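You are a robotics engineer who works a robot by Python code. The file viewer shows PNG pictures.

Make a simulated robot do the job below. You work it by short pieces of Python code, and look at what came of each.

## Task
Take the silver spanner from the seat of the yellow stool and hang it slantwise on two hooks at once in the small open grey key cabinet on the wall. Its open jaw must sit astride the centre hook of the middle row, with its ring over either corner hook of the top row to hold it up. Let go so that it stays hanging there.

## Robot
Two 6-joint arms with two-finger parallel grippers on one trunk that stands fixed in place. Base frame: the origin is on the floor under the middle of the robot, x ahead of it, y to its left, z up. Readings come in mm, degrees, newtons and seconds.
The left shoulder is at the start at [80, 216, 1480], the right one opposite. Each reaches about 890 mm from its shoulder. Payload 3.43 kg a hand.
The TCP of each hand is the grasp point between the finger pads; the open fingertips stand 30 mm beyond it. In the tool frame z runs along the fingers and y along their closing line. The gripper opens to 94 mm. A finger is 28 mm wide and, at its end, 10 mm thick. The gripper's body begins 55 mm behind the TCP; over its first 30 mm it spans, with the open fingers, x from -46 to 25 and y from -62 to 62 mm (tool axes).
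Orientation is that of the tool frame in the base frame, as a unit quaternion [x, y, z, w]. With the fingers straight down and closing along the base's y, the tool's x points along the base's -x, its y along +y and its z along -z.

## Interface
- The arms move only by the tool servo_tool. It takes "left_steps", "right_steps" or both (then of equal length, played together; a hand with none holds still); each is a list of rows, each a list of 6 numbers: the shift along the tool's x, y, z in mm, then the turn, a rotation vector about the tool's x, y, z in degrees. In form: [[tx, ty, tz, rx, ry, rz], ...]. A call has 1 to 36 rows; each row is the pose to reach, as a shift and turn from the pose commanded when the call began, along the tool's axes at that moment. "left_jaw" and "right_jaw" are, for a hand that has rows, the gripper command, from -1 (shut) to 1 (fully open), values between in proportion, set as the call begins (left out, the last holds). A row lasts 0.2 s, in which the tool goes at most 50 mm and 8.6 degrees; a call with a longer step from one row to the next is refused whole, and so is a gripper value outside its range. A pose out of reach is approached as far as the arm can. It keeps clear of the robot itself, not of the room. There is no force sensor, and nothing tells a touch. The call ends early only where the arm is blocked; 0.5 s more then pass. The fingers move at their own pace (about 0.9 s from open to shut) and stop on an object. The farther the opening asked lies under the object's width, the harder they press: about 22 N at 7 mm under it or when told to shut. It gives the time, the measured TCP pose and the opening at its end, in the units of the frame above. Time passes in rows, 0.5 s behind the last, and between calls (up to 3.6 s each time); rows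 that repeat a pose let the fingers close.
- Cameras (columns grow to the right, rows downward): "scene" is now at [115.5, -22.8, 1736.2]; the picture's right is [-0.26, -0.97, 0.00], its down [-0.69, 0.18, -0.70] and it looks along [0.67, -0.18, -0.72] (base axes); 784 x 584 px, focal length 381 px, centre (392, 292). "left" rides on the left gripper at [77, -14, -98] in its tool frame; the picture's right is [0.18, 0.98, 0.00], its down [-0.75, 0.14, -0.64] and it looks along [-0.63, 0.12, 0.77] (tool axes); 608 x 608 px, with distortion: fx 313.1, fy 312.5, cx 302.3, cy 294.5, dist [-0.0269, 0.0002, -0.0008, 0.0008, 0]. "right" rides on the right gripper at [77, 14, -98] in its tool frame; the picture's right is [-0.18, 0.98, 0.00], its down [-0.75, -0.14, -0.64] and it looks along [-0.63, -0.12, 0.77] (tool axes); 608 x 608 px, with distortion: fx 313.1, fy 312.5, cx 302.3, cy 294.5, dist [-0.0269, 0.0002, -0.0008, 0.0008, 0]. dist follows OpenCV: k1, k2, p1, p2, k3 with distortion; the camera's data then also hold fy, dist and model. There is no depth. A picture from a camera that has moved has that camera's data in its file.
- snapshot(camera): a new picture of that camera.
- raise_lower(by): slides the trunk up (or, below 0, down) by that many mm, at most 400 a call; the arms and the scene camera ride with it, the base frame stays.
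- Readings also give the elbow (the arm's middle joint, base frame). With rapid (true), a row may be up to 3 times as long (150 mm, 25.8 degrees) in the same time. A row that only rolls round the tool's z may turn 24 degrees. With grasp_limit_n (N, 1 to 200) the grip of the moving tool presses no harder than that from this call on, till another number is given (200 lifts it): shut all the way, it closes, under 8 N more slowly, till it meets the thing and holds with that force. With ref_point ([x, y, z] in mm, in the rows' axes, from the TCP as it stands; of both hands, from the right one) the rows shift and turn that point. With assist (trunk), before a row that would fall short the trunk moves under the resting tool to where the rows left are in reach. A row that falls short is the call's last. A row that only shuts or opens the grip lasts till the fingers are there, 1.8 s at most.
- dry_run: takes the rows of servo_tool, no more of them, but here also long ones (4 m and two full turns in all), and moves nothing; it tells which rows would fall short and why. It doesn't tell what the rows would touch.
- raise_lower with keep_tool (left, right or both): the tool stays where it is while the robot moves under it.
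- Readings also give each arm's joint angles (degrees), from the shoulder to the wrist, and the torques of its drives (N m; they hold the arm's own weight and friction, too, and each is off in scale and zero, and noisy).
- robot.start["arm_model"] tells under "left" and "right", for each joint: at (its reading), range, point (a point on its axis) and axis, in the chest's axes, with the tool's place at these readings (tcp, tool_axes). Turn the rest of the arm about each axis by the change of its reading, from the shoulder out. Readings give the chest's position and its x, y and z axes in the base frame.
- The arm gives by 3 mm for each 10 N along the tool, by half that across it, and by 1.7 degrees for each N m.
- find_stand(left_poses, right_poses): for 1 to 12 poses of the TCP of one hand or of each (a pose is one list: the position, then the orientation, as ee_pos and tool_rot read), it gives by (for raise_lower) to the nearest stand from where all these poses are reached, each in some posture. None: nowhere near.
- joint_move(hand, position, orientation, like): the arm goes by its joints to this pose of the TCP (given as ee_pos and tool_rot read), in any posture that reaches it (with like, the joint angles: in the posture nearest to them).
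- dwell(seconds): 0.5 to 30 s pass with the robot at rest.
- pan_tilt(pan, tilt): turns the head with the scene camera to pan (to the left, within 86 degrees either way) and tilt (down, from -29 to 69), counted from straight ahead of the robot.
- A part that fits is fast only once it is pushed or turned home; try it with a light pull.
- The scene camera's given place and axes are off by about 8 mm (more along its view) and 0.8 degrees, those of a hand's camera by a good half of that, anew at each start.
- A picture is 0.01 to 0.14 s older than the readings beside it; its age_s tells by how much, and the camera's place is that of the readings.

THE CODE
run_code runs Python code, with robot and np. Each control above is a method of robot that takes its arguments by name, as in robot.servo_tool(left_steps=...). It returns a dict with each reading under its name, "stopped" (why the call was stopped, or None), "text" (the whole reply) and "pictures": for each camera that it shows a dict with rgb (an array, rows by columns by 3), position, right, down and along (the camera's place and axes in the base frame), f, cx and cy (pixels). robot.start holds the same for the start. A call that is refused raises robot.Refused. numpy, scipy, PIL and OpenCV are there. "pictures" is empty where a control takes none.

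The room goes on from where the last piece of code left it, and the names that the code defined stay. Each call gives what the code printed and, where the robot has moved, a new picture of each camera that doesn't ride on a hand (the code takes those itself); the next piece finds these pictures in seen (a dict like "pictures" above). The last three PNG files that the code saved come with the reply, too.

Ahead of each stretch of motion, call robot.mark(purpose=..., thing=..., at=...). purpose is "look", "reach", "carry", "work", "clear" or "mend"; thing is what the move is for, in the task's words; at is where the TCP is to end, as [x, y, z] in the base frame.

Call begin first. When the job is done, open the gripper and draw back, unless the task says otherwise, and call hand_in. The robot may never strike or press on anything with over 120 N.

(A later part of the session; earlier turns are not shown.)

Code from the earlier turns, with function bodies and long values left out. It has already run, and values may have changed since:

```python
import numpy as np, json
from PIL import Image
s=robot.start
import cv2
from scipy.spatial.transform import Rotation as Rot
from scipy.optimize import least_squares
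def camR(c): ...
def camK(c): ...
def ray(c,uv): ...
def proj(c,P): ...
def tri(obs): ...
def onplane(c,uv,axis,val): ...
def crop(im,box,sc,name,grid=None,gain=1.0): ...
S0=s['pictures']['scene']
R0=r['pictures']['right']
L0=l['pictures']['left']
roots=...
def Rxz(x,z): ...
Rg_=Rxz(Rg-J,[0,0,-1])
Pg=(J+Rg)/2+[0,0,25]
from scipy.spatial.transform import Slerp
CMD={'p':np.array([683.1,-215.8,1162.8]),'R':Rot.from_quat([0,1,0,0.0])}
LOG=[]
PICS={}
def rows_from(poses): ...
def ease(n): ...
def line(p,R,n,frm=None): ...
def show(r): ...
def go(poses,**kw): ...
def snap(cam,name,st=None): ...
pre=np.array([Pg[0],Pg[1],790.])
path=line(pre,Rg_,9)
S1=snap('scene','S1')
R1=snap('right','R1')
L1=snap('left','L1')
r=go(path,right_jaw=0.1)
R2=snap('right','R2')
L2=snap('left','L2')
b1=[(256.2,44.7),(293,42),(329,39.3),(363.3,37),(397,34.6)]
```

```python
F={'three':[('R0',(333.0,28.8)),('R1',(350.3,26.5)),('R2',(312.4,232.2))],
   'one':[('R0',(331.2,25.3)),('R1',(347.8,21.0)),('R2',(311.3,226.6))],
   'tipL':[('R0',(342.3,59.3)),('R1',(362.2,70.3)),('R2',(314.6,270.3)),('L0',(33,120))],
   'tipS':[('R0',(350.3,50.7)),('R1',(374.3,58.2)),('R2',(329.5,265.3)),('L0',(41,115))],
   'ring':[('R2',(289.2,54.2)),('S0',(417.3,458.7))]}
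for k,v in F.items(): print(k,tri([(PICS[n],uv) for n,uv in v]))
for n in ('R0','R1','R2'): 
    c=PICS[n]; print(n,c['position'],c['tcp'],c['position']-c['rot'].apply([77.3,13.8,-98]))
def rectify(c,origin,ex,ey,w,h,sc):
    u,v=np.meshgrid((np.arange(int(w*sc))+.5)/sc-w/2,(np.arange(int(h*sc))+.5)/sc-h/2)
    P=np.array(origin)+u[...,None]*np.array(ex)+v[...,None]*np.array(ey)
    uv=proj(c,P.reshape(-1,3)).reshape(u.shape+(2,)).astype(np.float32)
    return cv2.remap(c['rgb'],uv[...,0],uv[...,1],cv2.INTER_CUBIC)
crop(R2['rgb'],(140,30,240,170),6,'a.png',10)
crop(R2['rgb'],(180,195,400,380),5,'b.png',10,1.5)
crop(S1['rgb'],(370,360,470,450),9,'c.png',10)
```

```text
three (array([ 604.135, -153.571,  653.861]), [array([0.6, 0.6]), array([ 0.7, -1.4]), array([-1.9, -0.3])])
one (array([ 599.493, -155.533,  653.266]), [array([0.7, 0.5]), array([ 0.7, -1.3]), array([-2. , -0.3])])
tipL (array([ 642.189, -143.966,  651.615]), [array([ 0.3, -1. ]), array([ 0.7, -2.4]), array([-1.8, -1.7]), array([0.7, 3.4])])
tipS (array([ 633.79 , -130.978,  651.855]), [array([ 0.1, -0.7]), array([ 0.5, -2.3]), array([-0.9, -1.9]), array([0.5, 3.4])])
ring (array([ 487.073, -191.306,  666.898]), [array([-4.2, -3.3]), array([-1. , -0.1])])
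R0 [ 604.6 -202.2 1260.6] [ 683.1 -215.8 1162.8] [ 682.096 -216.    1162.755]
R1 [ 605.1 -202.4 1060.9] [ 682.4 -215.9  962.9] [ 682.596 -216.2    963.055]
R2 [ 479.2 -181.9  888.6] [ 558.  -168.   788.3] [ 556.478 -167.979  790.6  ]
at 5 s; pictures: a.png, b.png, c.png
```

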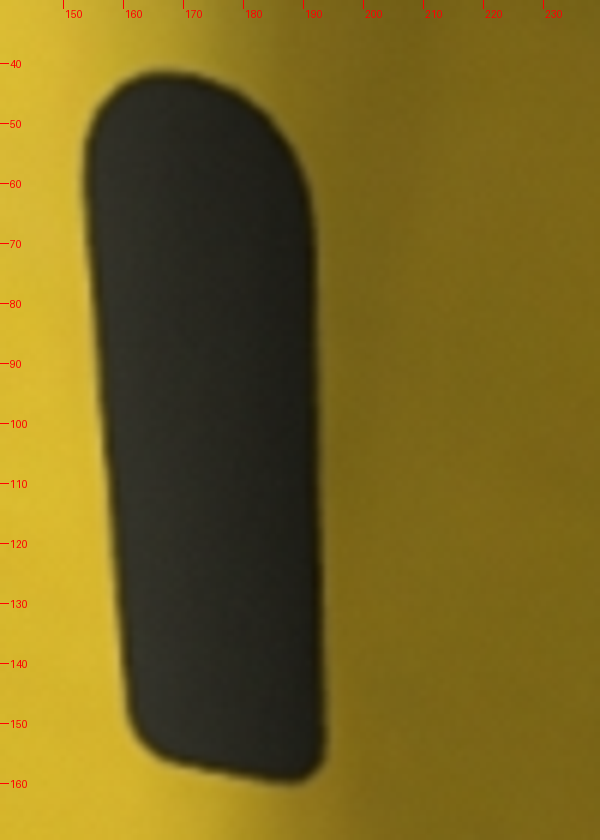

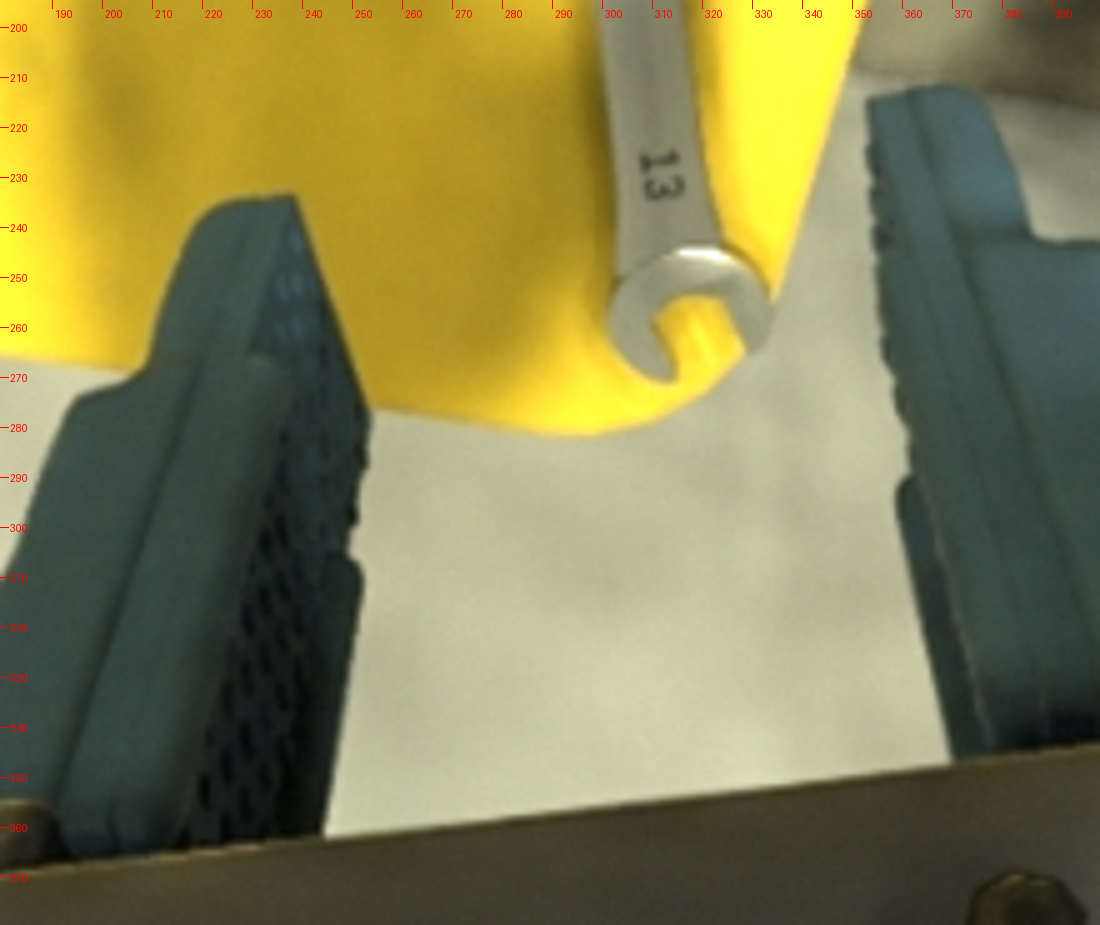

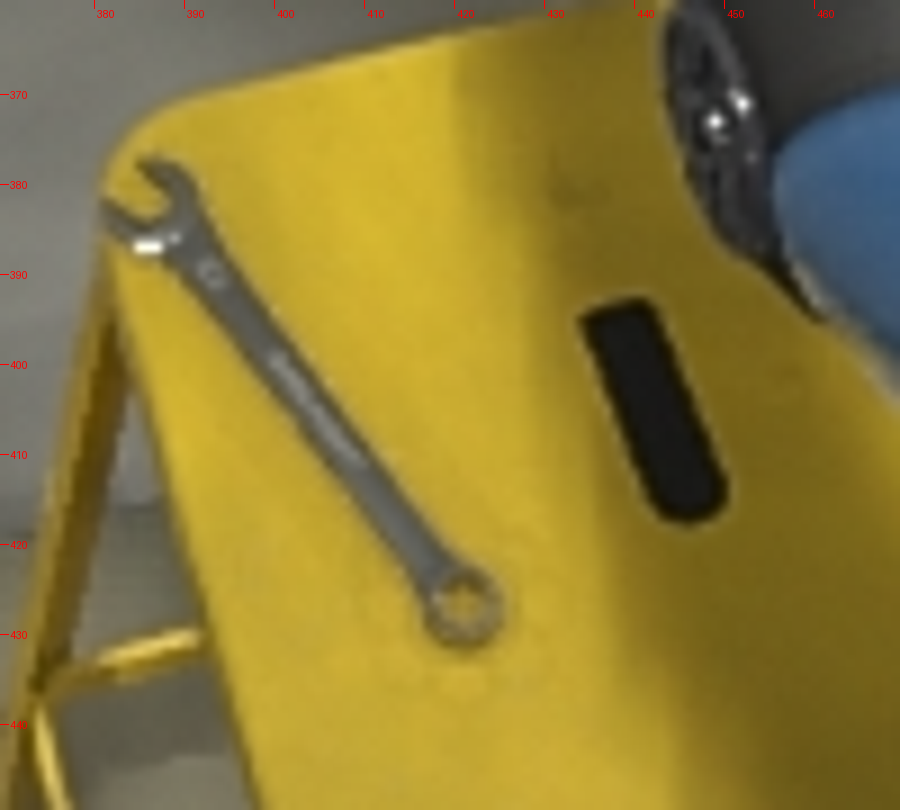

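```python
c=PICS['R2']
Rtc0=np.mean([ (PICS[n]['rot'].inv()*Rot.from_matrix(camR(PICS[n]))).as_matrix() for n in('R0','R1','R2')],0)
Rtc0=Rot.from_matrix(Rtc0); ptc0=np.array([77.3,13.8,-98.])
def toolcam(dp=np.zeros(3),dr=np.zeros(3),rgb=None):
    M=(Rtc0*Rot.from_rotvec(np.radians(dr))).as_matrix()
    d=dict(R2); d.update(position=ptc0+dp,right=M[:,0],down=M[:,1],along=M[:,2]); 
    if rgb is not None: d['rgb']=rgb
    return d
T=toolcam()
for w in (52.2,94.2):
    print(w,proj(T,[[14,-w/2,30],[-14,-w/2,30],[14,w/2,30],[-14,w/2,30]]))
crop(R0['rgb'],(150,225,240,315),10,'a.png',10,1.8)
crop(R0['rgb'],(380,190,470,280),10,'b.png',10,1.8)
z=654.5
Rr=onplane(R2,(289.2,54.2),2,z+1); Th=onplane(R2,(312.4,232.2),2,z-1); print(Rr,Th)
ex=(Rr-Th);ex[2]=0;ex/=np.linalg.norm(ex); ey=np.cross([0,0,-1],ex); print(ex,np.degrees(np.arctan2(-ex[1],-ex[0])))
o=Rr-ex*75;o[2]=z
im=rectify(R2,o,ex,ey,190,50,6)
for x in range(-90,91,10): cv2.line(im,(int((x+95)*6),0),(int((x+95)*6),12),(255,0,0),1); cv2.putText(im,str(x),(int((x+95)*6)-10,25),0,0.4,(255,0,0))
cv2.line(im,(0,150),(1140,150),(255,0,0),1)
Image.fromarray(im).save('c.png')
```

```text
52.2 [[241.891 231.984]
 [258.466 279.913]
 [356.479 212.378]
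 [360.753 264.438]]
94.2 [[198.748 239.493]
 [219.631 285.809]
 [405.325 204.168]
 [404.068 257.909]]
[ 488.607 -189.107  655.5  ] [ 604.317 -151.924  653.5  ]
[-0.952 -0.306  0.   ] 17.81429851171315
at 5 s; pictures: a.png, b.png, c.png
```

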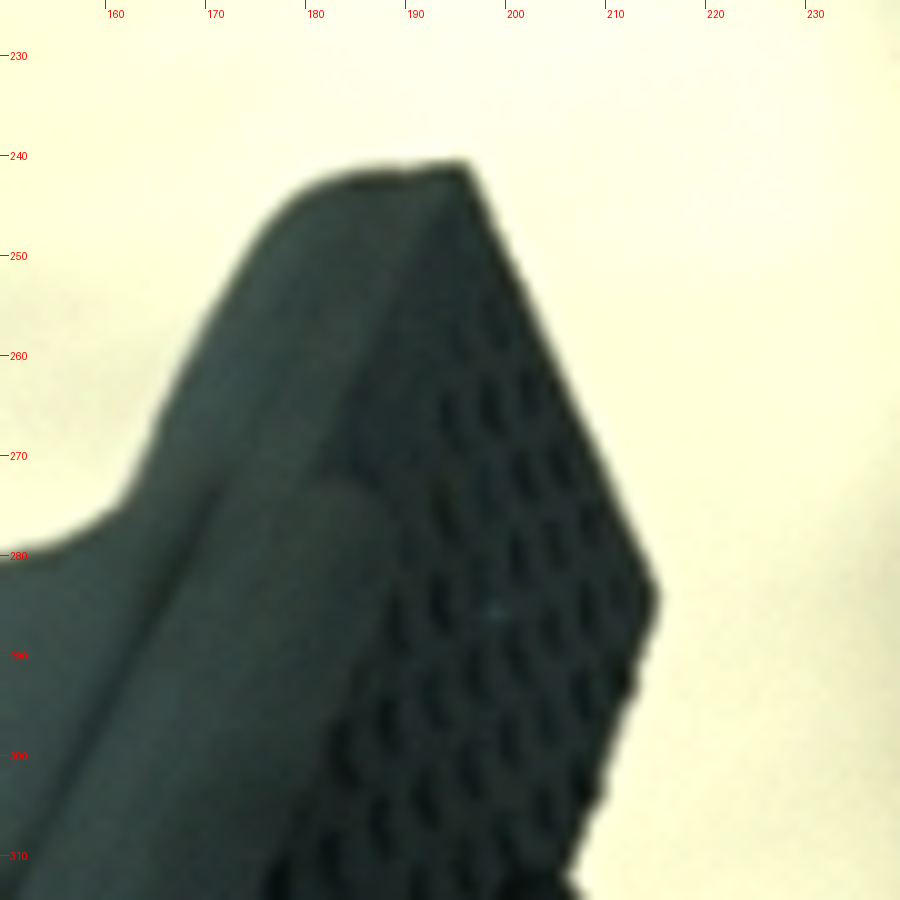

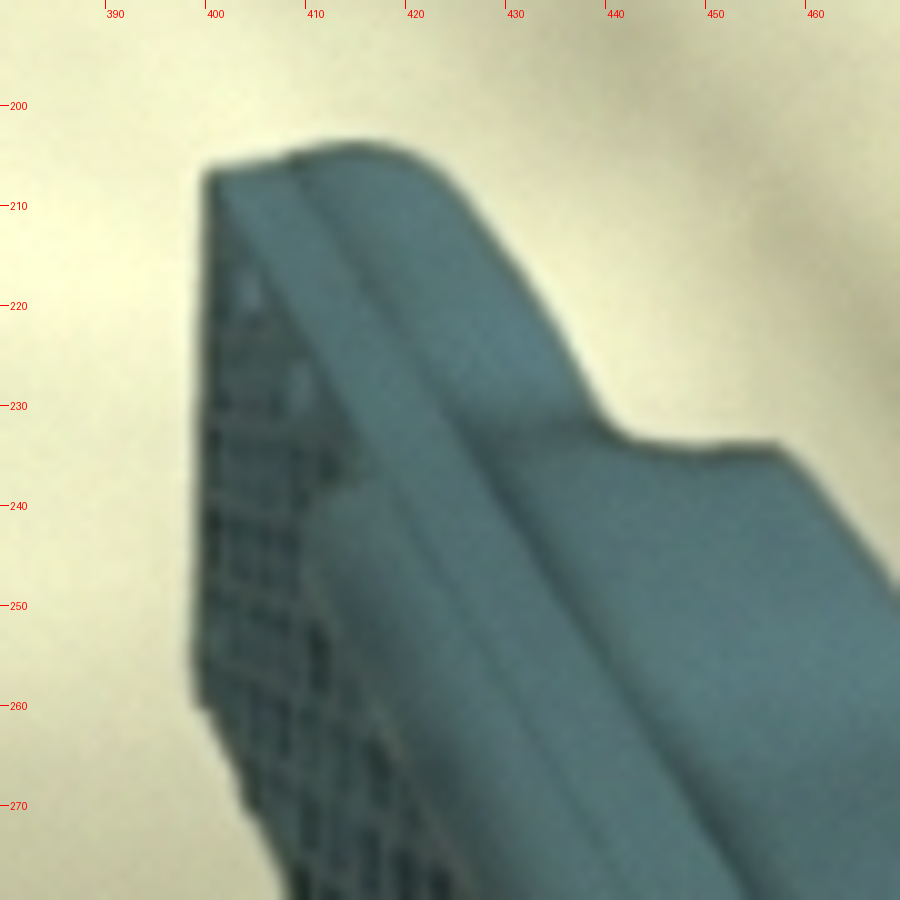

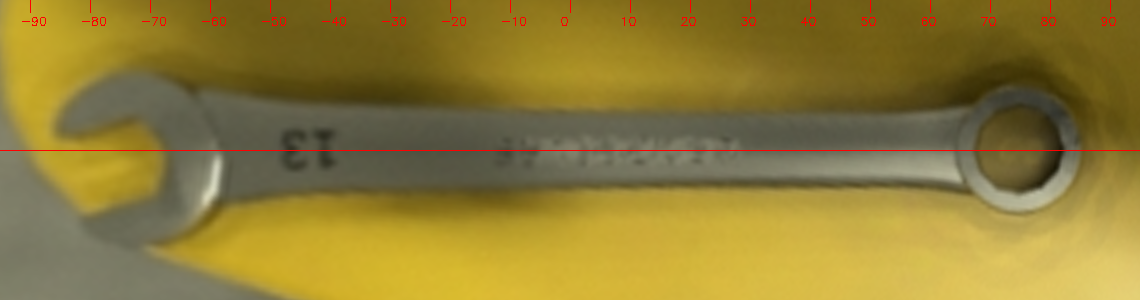

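```python
def adj(c,dp,dr,wp=np.zeros(3),wr=np.zeros(3)):
    M=camR(c); p=np.array(c['position'])+M@dp+wp
    M=Rot.from_rotvec(np.radians(wr)).as_matrix()@M@Rot.from_rotvec(np.radians(dr)).as_matrix()
    d=dict(c); d.update(position=p,right=M[:,0],down=M[:,1],along=M[:,2]); return d
FING=[(94.2,1,-1,(196.2,240.4)),(94.2,-1,-1,(215.4,284.0)),(94.2,1,1,(399.8,206.2)),(94.2,-1,1,(398.7,259.5)),
      (52.2,1,-1,(238.7,233.2)),(52.2,-1,-1,(253.8,277.5)),(52.2,1,1,(352.9,214.3))]
T0=toolcam()
def BA(F,extra=None,verbose=True):
    names=sorted({n for v in F.values() for n,_ in v}); keys=list(F)
    P0=[tri([(PICS[n],uv) for n,uv in F[k]])[0] for k in keys]
    x0=np.r_[np.zeros(18),13,np.zeros(6*len(names)),np.ravel(P0)]
    ci={'right':0,'scene':6,'left':12}
    def un(x):
        cams={n:adj(PICS[n],x[ci[PICS[n]['cam']]:][:3],x[ci[PICS[n]['cam']]:][3:6],x[19+6*i:][:3],x[19+6*i:][3:6]) for i,n in enumerate(names)}
        P=dict(zip(keys,x[19+6*len(names):].reshape(-1,3))); return cams,P
    def f(x):
        cams,P=un(x); res=[x[0:3]/2.5,x[3:6]/.3,x[6:9]/[4,4,7],x[9:12]/.5,x[12:15]/2.5,x[15:18]/.3]
        res.append((x[19:19+6*len(names)].reshape(-1,6)/[.7,.7,.7,.08,.08,.08]).ravel())
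        T=adj(T0,x[:3],x[3:6])
        for w,sx,sy,uv in FING: res.append((proj(T,[sx*x[18],sy*w/2,30])[0]-uv)/.7)
        for k in keys:
            for n,uv in F[k]: res.append((proj(cams[n],P[k])[0]-uv)/.5)
        if extra: res.append(extra(P))
        return np.concatenate(res)
    o=least_squares(f,x0,loss='soft_l1',f_scale=2); cams,P=un(o.x)
    cov=np.linalg.inv(o.jac.T@o.jac); sd=np.sqrt(np.diag(cov))[19+6*len(names):].reshape(-1,3)
    if verbose:
        print('cost',o.cost,'right',o.x[:6],'scene',o.x[6:12],'left',o.x[12:18],o.x[18])
        for k,e in zip(keys,sd): print(k,P[k],'+-',e.round(1),[(n,tuple((proj(cams[n],P[k])[0]-uv).round(1))) for n,uv in F[k] if np.abs(proj(cams[n],P[k])[0]-uv).max()>.8])
    return cams,P,o.x
F['ring'].append(('S1',(421.2,427.0)))
F['tipL']+= [('S1',(385.2,377.6)),('S0',(386.2,412.8))]
F['tipS']+= [('S1',(381,382)),('S0',(382.6,417.2))]
F['three']+=[('L0',(14,86.5))]; F['one']+=[('L0',(12,81.3))]
cams,P,x=BA(F)
```

```text
cost 15.478612812694333 right [ 0.722  0.326 -1.334  0.058  0.494 -0.201] scene [-1.361  0.659  2.867 -0.149 -0.1    0.305] left [ 0.94   1.556  0.818 -0.242  0.157 -0.052] 13.358469078354737
three [ 603.44  -150.459  653.871] +- [1.4 1.1 2.4] []
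one [ 598.749 -152.336  652.752] +- [1.4 1.1 2.4] []
tipL [ 642.63  -140.458  652.28 ] +- [1.6 1.2 2.2] []
tipS [ 634.112 -127.512  652.277] +- [1.5 1.2 2.2] []
ring [ 487.348 -188.588  658.558] +- [0.9 1.  4.8] []
at 5 s; pictures: none, as the robot has not moved
```

```python
c=cams['R2']
Rr=onplane(c,(289.2,54.2),2,655.5); Th=onplane(c,(312.4,232.2),2,653.7)
ex=(Rr-Th);ex[2]=0;ex/=np.linalg.norm(ex); print(Rr,Th,np.degrees(np.arctan2(-ex[1],-ex[0])))
G=Rr-60*ex; G[2]=681.5
Rgr=Rxz(ex,[0,0,-1]); print(G)
bias=np.array([-2.0,0.9,0.0])   # measured minus commanded so far
path=line(G-bias,Rgr,8)
print(robot.dry_run(right_steps=rows_from(path))['text'])
robot.mark(purpose='reach',thing='silver spanner',at=[float(v) for v in G])
r=go(path,right_jaw=-0.25)
R3=snap('right','R3'); S3=snap('scene','S3')
crop(R3['rgb'],(200,20,400,320),4,'a.png',10)
```

```text
[ 487.475 -188.625  655.5  ] [ 603.294 -150.365  653.7  ] 18.2805733113929
[ 544.447 -169.805  681.5  ]
every row is in reach
t 7.2 stopped None pos [546.3, -171.8, 680.8] rot [-0.158, 0.988, 0.001, -0.001] w 35.2
 q [-5.5, 19.4, 0.0, 65.4, 0.0, -84.9, -12.7] tau [-1.68, 13.93, -1.3, 9.51, 0.21, 0.2, 0.21] chest [1.1, -0.8, 1280.7]
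 err [-0.147 -1.095 -0.7  ] [ 0.095  0.131 -0.109]
at 7 s; pictures: scene, R3.png, S3.png, a.png
```

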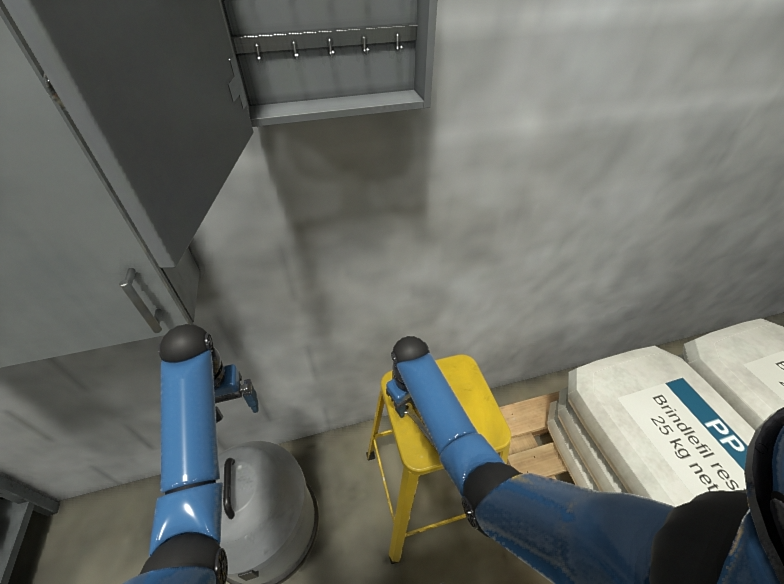

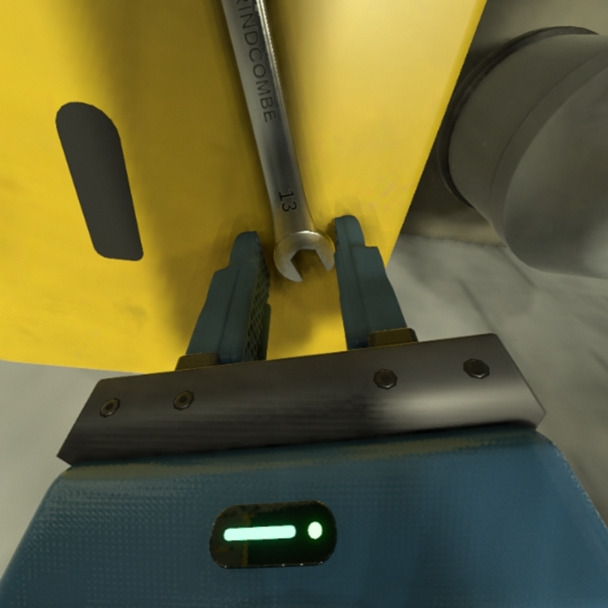

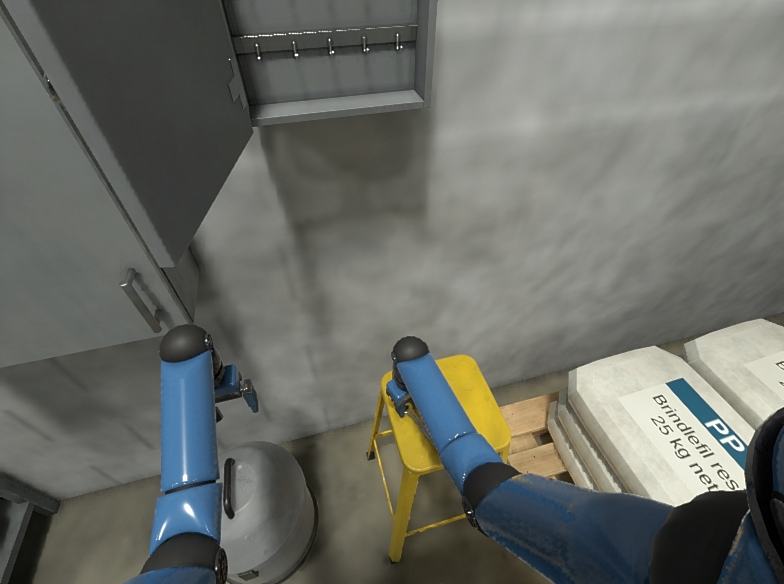

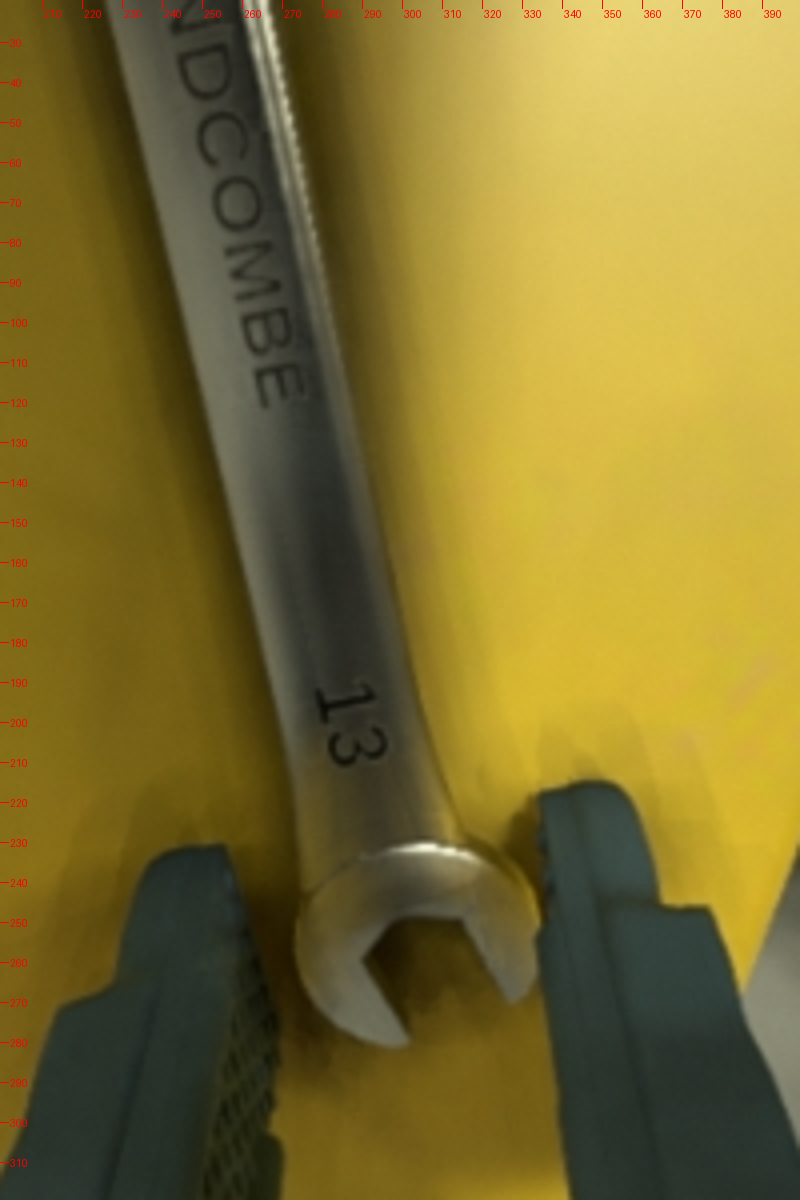

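```python
c3=adj(R3,x[:3],x[3:6]); c2=cams['R2']
print(R3['position'],R3['age_s'],R3['position']-R3['rot'].apply(ptc0))
o=np.array([530,-200,651.])
a=rectify(c2,o,[0,-1,0],[-1,0,0],220,300,2.5); b=rectify(c3,o,[0,-1,0],[-1,0,0],220,300,2.5)
Image.fromarray(np.hstack([a,b])).save('b.png')
print('three now',onplane(c3,(288.7,206.5),2,653.7),'before',Th)
R3b=snap('right','R3b'); print(np.abs(R3b['rgb'].astype(int)-R3['rgb']).mean())
crop(S3['rgb'],(370,340,520,490),6,'c.png',10)
```

```text
[ 468.  -182.7  779.2] 0.041 [ 545.524 -171.542  681.041]
three now [ 524.142 -178.934  653.7  ] before [ 603.294 -150.365  653.7  ]
4.954925734360573
at 7 s; pictures: b.png, R3b.png, c.png
```

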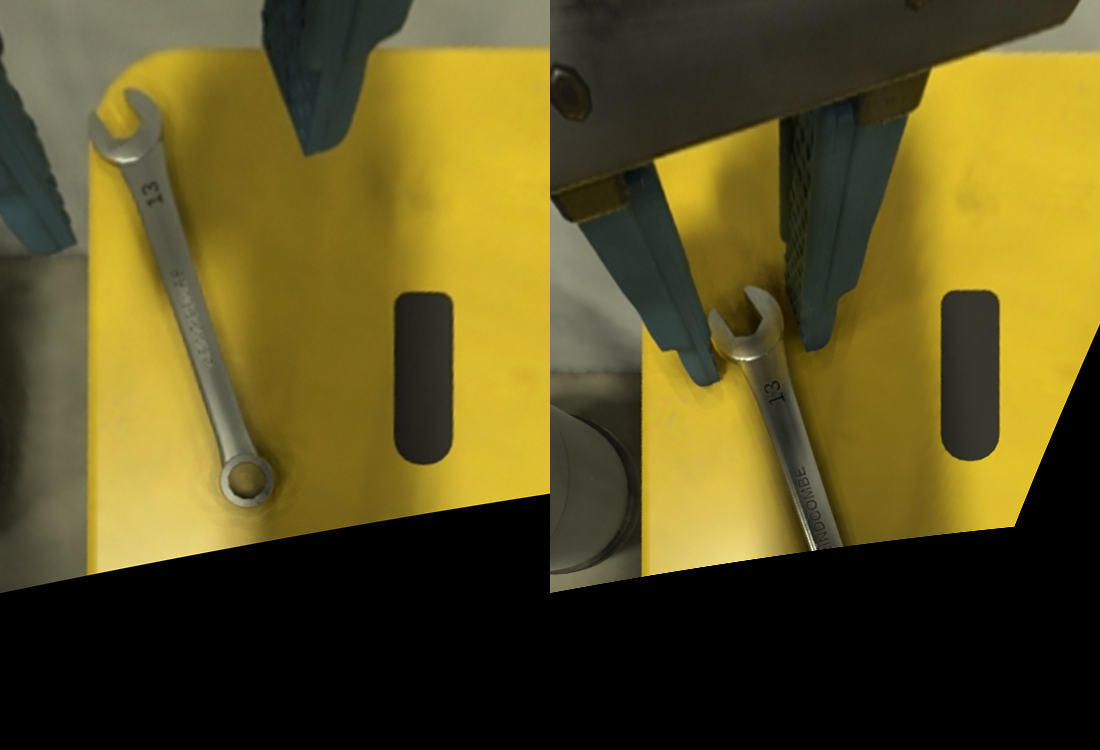

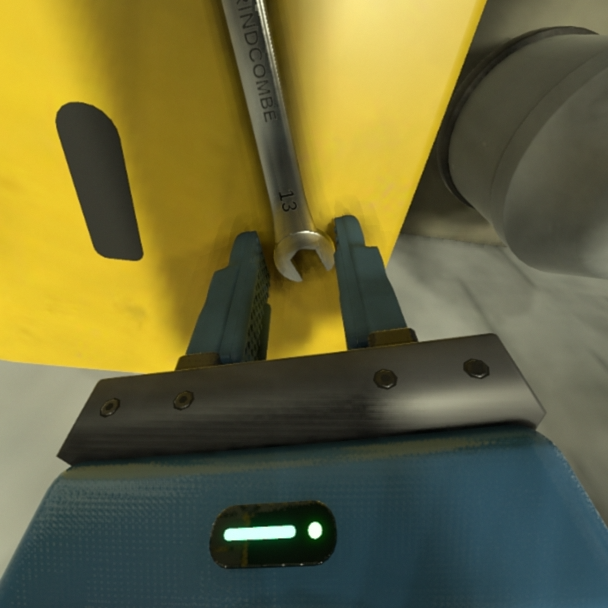

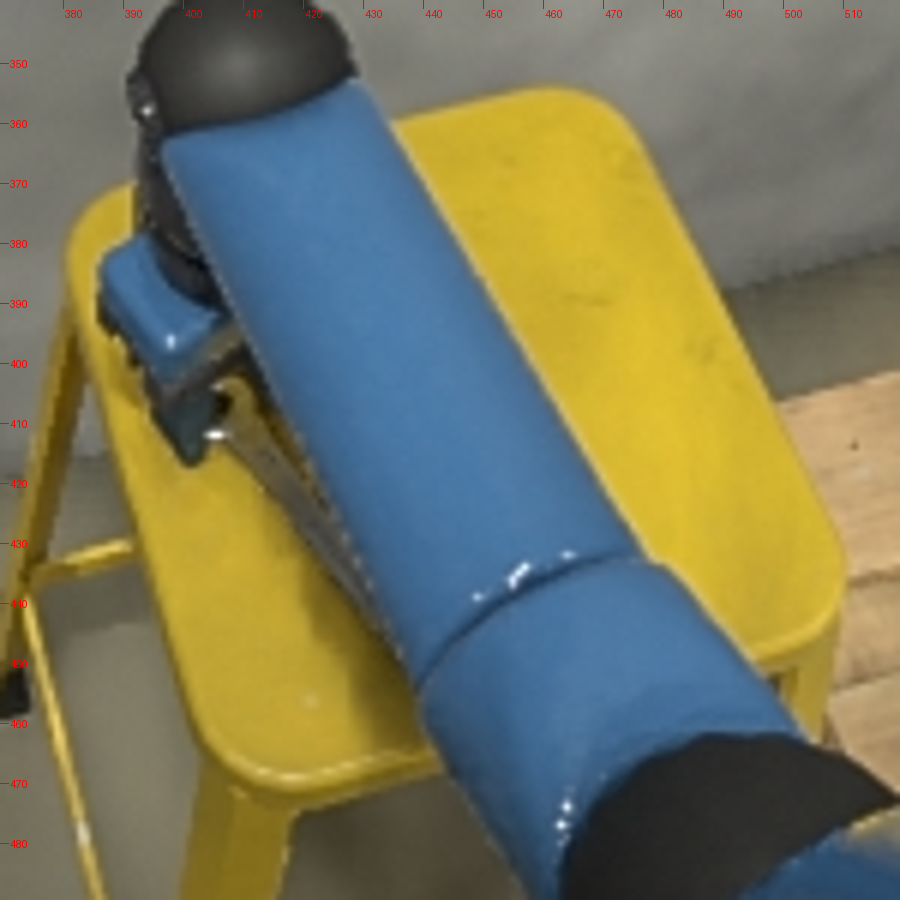

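```python
from scipy.ndimage import map_coordinates, gaussian_filter
def yellowness(c): 
    a=c['rgb'].astype(float); return (a[...,0]-a[...,2])/(a[...,0]+a[...,2]+20)
def edge_scan(c,img,p0,p1,n=200):
    P=np.array(p0)+np.linspace(0,1,n)[:,None]*(np.array(p1)-np.array(p0)); uv=proj(c,P)
    v=map_coordinates(img,[uv[:,1],uv[:,0]],order=1); g=np.abs(np.gradient(gaussian_filter(v,3))); g[:8]=0;g[-8:]=0
    i=g.argmax(); w=g[max(i-12,0):i+13]**2; j=(np.arange(max(i-12,0),min(i+13,n))*w).sum()/w.sum()
    return np.array(p0)+j/(n-1)*(np.array(p1)-np.array(p0))
for z in (642,645,648,651):
    out=[]
    for c in (c2,c3):
        Y=c['rgb'][...,0].astype(float); Yl=yellowness(c)
        sl=np.mean([edge_scan(c,Y,[X,-238,z],[X,-258,z])[1] for X in (520,530,540,550)])
        sr=np.mean([edge_scan(c,Y,[X,-262,z],[X,-285,z])[1] for X in (520,530,540,550)])
        sf=edge_scan(c,Y,[553,-260,z],[575,-260,z])[0]; sn=edge_scan(c,Y,[482,-260,z],[506,-260,z])[0]
        le=np.mean([edge_scan(c,Yl,[X,-116,z],[X,-136,z])[1] for X in (480,490,500,510)])
        fe=np.mean([edge_scan(c,Yl,[650,Y_,z],[680,Y_,z])[0] for Y_ in (-285,-295,-305)])
        out.append([le,sl,sr,sn,sf,fe])
    out=np.array(out); print(z,out[0],out[1]-out[0])
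z=651
o=np.array([524.1,-178.9,z])+ex*20
im=rectify(c3,o,ex,np.cross([0,0,-1],ex),140,50,8)
for xx in range(-70,71,10): cv2.line(im,(int((xx+70)*8),0),(int((xx+70)*8),12),(255,0,0),1); cv2.putText(im,str(xx),(int((xx+70)*8)-10,25),0,0.4,(255,0,0))
cv2.line(im,(0,200),(1140,200),(255,0,0),1)
Th2=onplane(c2,(312.4,232.2),2,z)
im2=rectify(c2,Th2+ex*20,ex,np.cross([0,0,-1],ex),140,50,8);cv2.line(im2,(0,200),(1140,200),(255,0,0),1)
Image.fromarray(np.vstack([im,im2])).save('a.png')
```

```text
642 [-123.211 -250.128 -274.647  494.823  566.407  667.495] [ 1.215 -0.718 -1.278  3.126  4.191  3.777]
645 [-123.906 -249.318 -273.535  494.524  565.406  665.272] [ 0.609 -0.06  -0.365  2.47   3.02   1.588]
648 [-124.522 -248.492 -272.437  494.201  564.356  662.999] [-0.076  0.61   0.581  2.057  1.785 -0.588]
651 [-125.094 -247.684 -271.34   494.046  563.2    660.594] [-0.791  1.304  1.531  1.683  0.809 -2.451]
at 7 s; pictures: a.png
```

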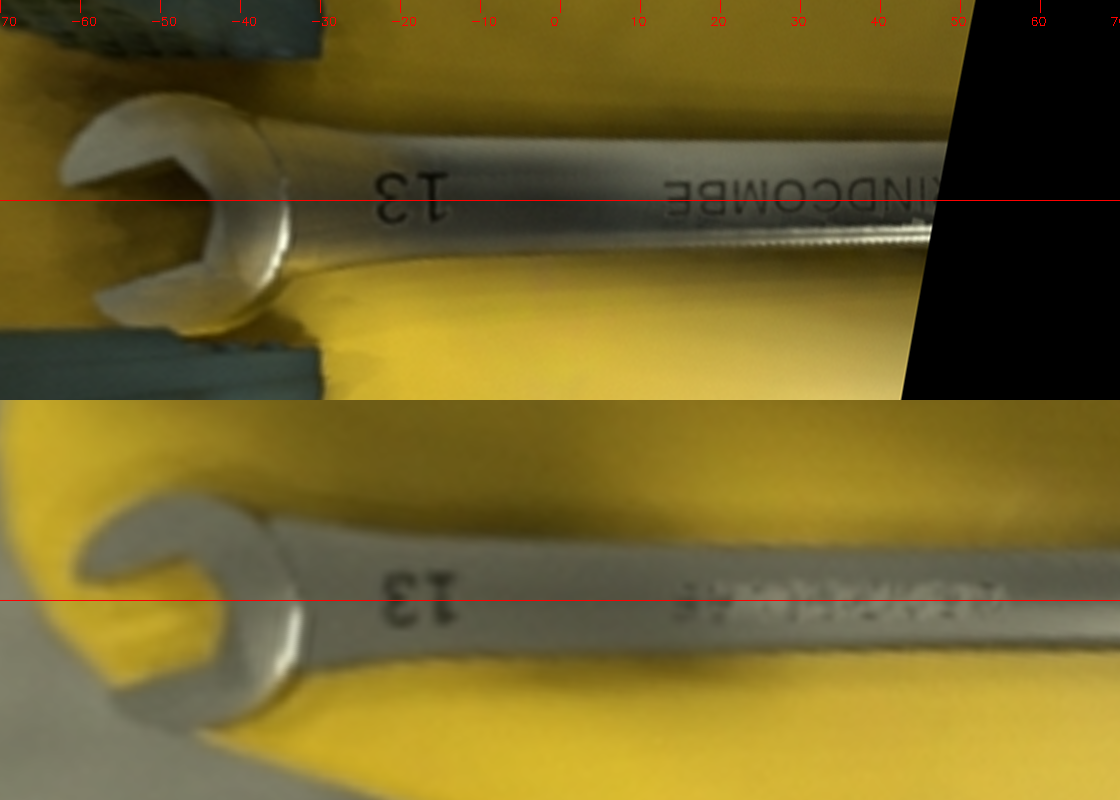

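```python
Rn=CMD['R']*Rot.from_rotvec(np.radians([0,0,-0.7]))
pn=CMD['p']+CMD['R'].apply([86.7,-1.3,0]); pn[2]=677.8
p0=CMD['p'].copy()
path=line(pn,Rn,7)
zs=[682.5,683.5,684,683.5,681.5,679,677.8]
path=[(np.array([p[0],p[1],z]),R) for (p,R),z in zip(path,zs)]
print(robot.dry_run(right_steps=rows_from(path))['text'])
robot.mark(purpose='mend',thing='silver spanner',at=[float(v) for v in pn])
r=go(path,right_jaw=-0.25)
R4=snap('right','R4')
c4=adj(R4,x[:3],x[3:6]); print(R4['position']-R4['rot'].apply(ptc0))
T=adj(T0,x[:3],x[3:6])
def toolview(c,z,name,w=200,h=60,sc=6,x0=-10):
    Tc=dict(T);Tc['rgb']=c['rgb']
    im=rectify(Tc,[x0,0,z],[1,0,0],[0,1,0],w,h,sc)
    for xx in range(int(x0-w/2),int(x0+w/2)+1,10):
        X=int((xx-x0+w/2)*sc); cv2.line(im,(X,0),(X,12),(255,0,0),1); cv2.putText(im,str(xx),(X-10,25),0,0.4,(255,0,0))
    cv2.line(im,(0,int(h*sc/2)),(int(w*sc),int(h*sc/2)),(255,0,0),1)
    if name: Image.fromarray(im).save(name)
    return im
toolview(R4,26,'a.png')
o=np.array([530,-200,646.5])
Image.fromarray(np.hstack([rectify(c,o,[0,-1,0],[-1,0,0],220,300,2.5) for c in (c3,c4)])).save('b.png')
```

```text
every row is in reach
t 9.0 stopped None pos [464.7, -197.0, 680.5] rot [-0.164, 0.987, 0.0, 0.003] w 34.7
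 q [-2.6, 4.7, 0.0, 85.2, 0.1, -89.5, -16.2] tau [-1.39, 5.62, -1.31, 5.78, -0.14, -0.51, 0.22] chest [0.8, -0.5, 1280.8]
 err [0.17  2.135 2.7  ] [ 0.057 -0.339 -0.112]
[ 463.487 -198.464  680.073]
at 9 s; pictures: scene, R4.png, a.png, b.png
```

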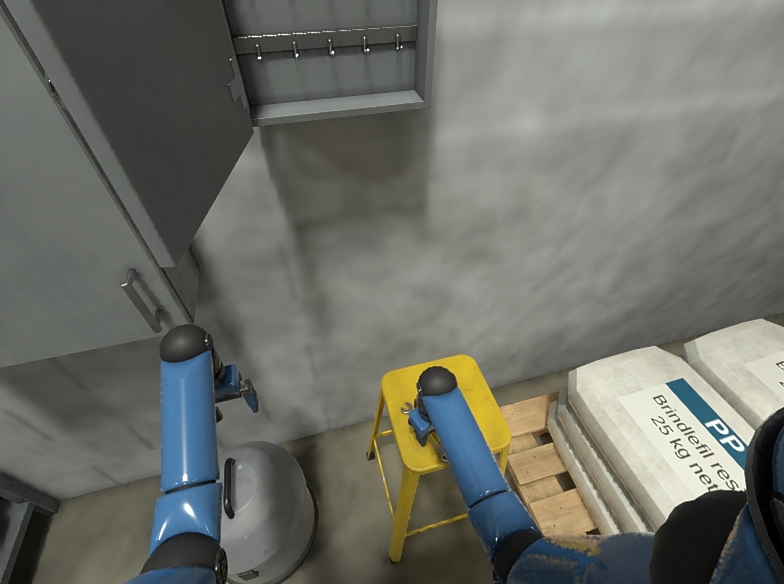

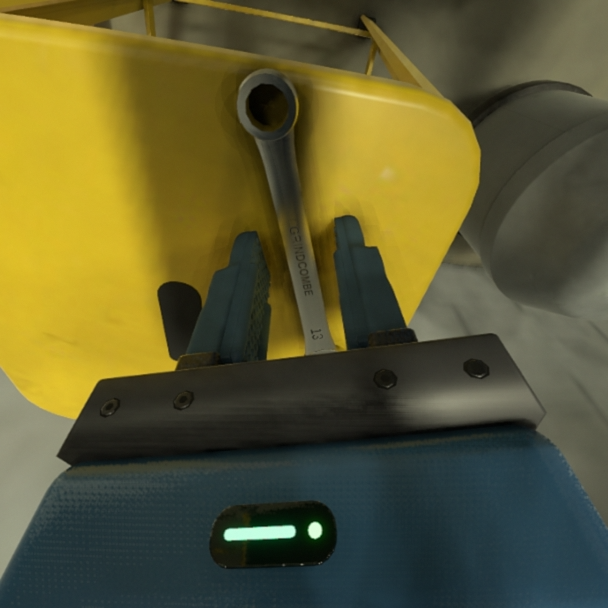

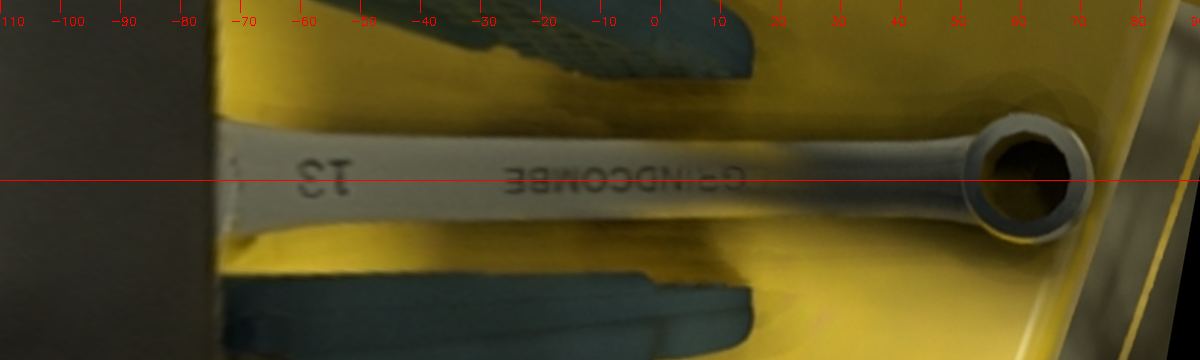

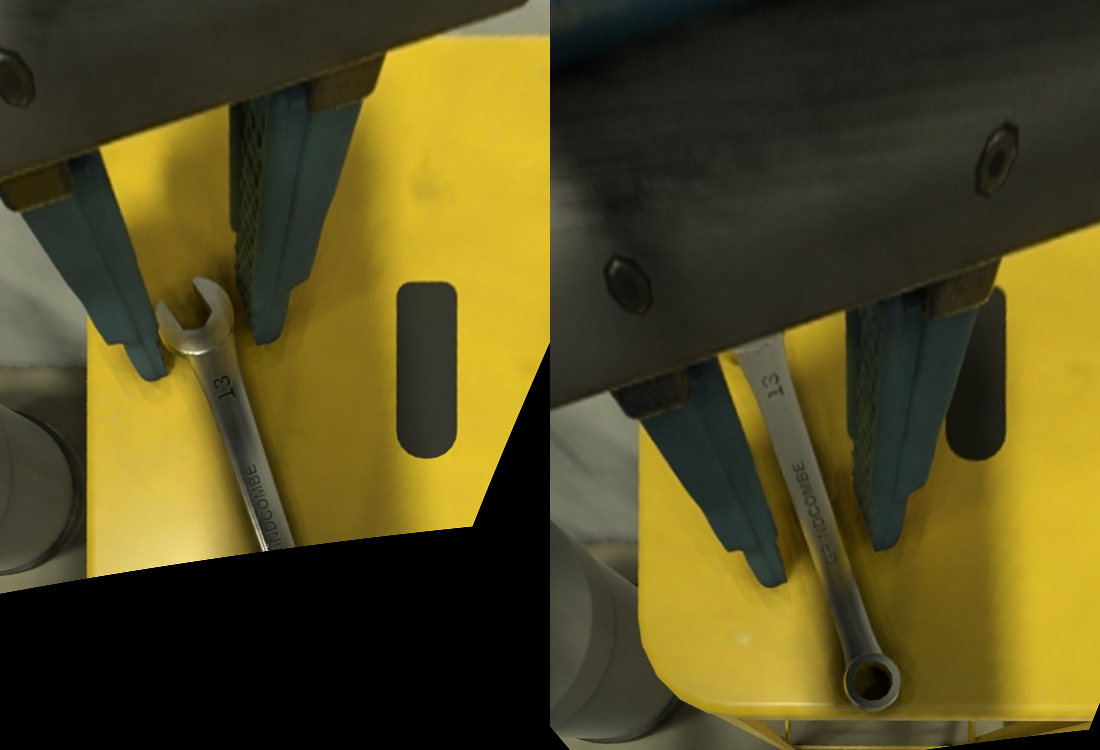

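```python
pn=CMD['p']+[0,0,1.9]
robot.mark(purpose='reach',thing='silver spanner',at=[float(v) for v in pn])
r=go([(pn,CMD['R'])]*4,right_jaw=-1)
R5=snap('right','R5'); print(R5['position']-R5['rot'].apply(ptc0))
Image.fromarray(np.vstack([toolview(R4,26,None),toolview(R5,26,None)])).save('a.png')
```

```text
t 9.9 stopped None pos [463.9, -198.4, 681.1] rot [-0.164, 0.986, 0.0, 0.001] w 12.5
 q [-2.5, 4.7, 0.0, 85.2, -0.1, -89.9, -16.4] tau [-2.02, 7.73, -1.3, 8.11, 0.66, 0.09, 0.22] chest [0.6, -0.9, 1280.7]
 err [-0.63   0.735  1.4  ] [ 0.019 -0.113 -0.094]
[ 462.998 -198.803  680.557]
at 10 s; pictures: scene, R5.png, a.png
```

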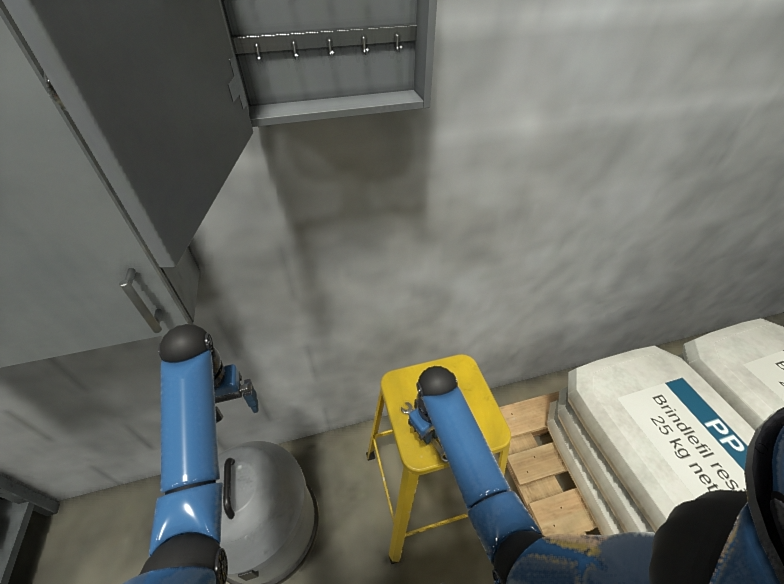

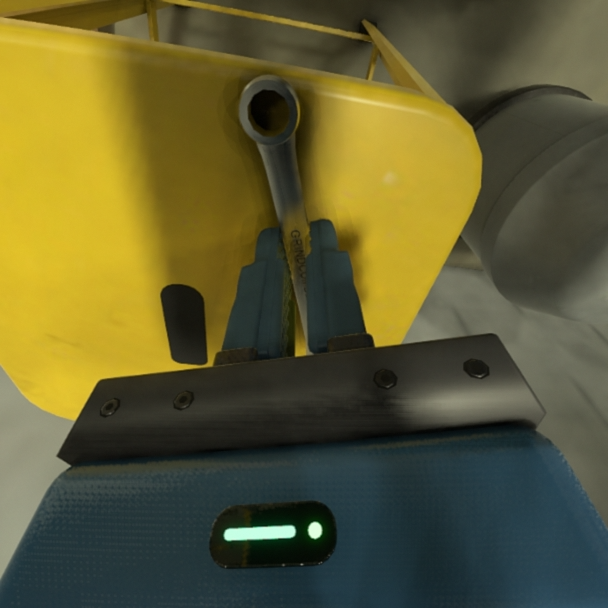

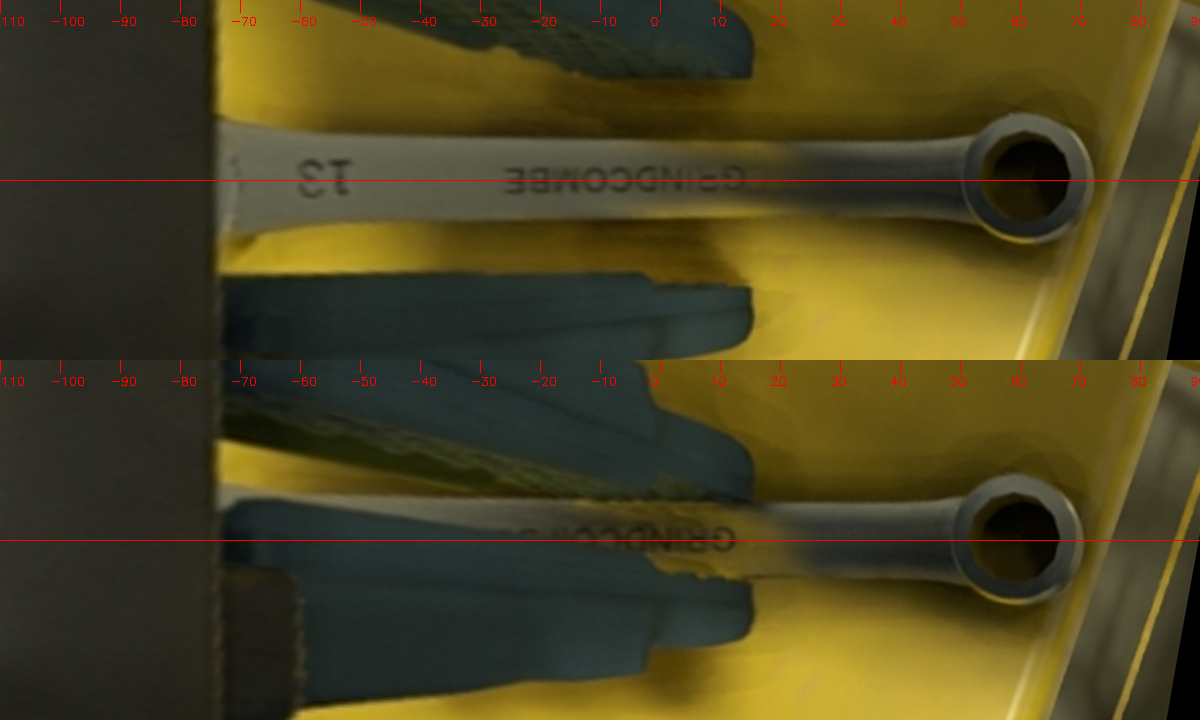

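```python
pn=CMD['p']+[0,0,60]
robot.mark(purpose='carry',thing='silver spanner',at=[float(v) for v in pn])
r=go(line(pn,CMD['R'],4))
R6=snap('right','R6')
Image.fromarray(np.vstack([toolview(R5,26,None),toolview(R6,26,None)])).save('a.png')
robot.mark(purpose='look',thing='hooks in the key cabinet',at=[float(v) for v in pn])
r=robot.pan_tilt(pan=-12,tilt=5); LOG.append(r)
S4=snap('scene','S4'); print({k:v for k,v in S4.items() if k not in('rgb',)})
uv=proj(S4,[[770,-104,1500]])[0].astype(int); print(uv)
crop(S4['rgb'],(uv[0]-95,uv[1]-95,uv[0]+95,uv[1]+95),6,'b.png',10,1.5)
```

```text
t 11.2 stopped None pos [463.4, -199.0, 739.1] rot [-0.164, 0.986, 0.001, 0.001] w 12.5
 q [-2.3, 4.4, 0.0, 96.3, 0.0, -100.7, -16.6] tau [-1.7, 10.7, -1.23, 9.86, 0.22, 0.14, 0.24] chest [1.1, -0.9, 1280.7]
 err [-1.13   0.135 -0.6  ] [ 0.132 -0.094 -0.094]
{'position': array([ 130.4,  -21.3, 1608. ]), 'right': array([-0.208, -0.978,  0.   ]), 'down': array([-0.086,  0.018, -0.996]), 'along': array([ 0.974, -0.207, -0.088]), 'f': 381.4, 'cx': 392.0, 'cy': 292.0, 'age_s': 0.037, 'cam': 'scene', 'tcp': array([ 463.7, -198.9,  739.2]), 'rot': Rotation.from_matrix(array([[-0.946, -0.324,  0.002],
                            [-0.324,  0.946,  0.002],
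                            [-0.002,  0.002, -1.   ]]))}
[361 322]
at 13 s; pictures: scene, a.png, S4.png, b.png
```

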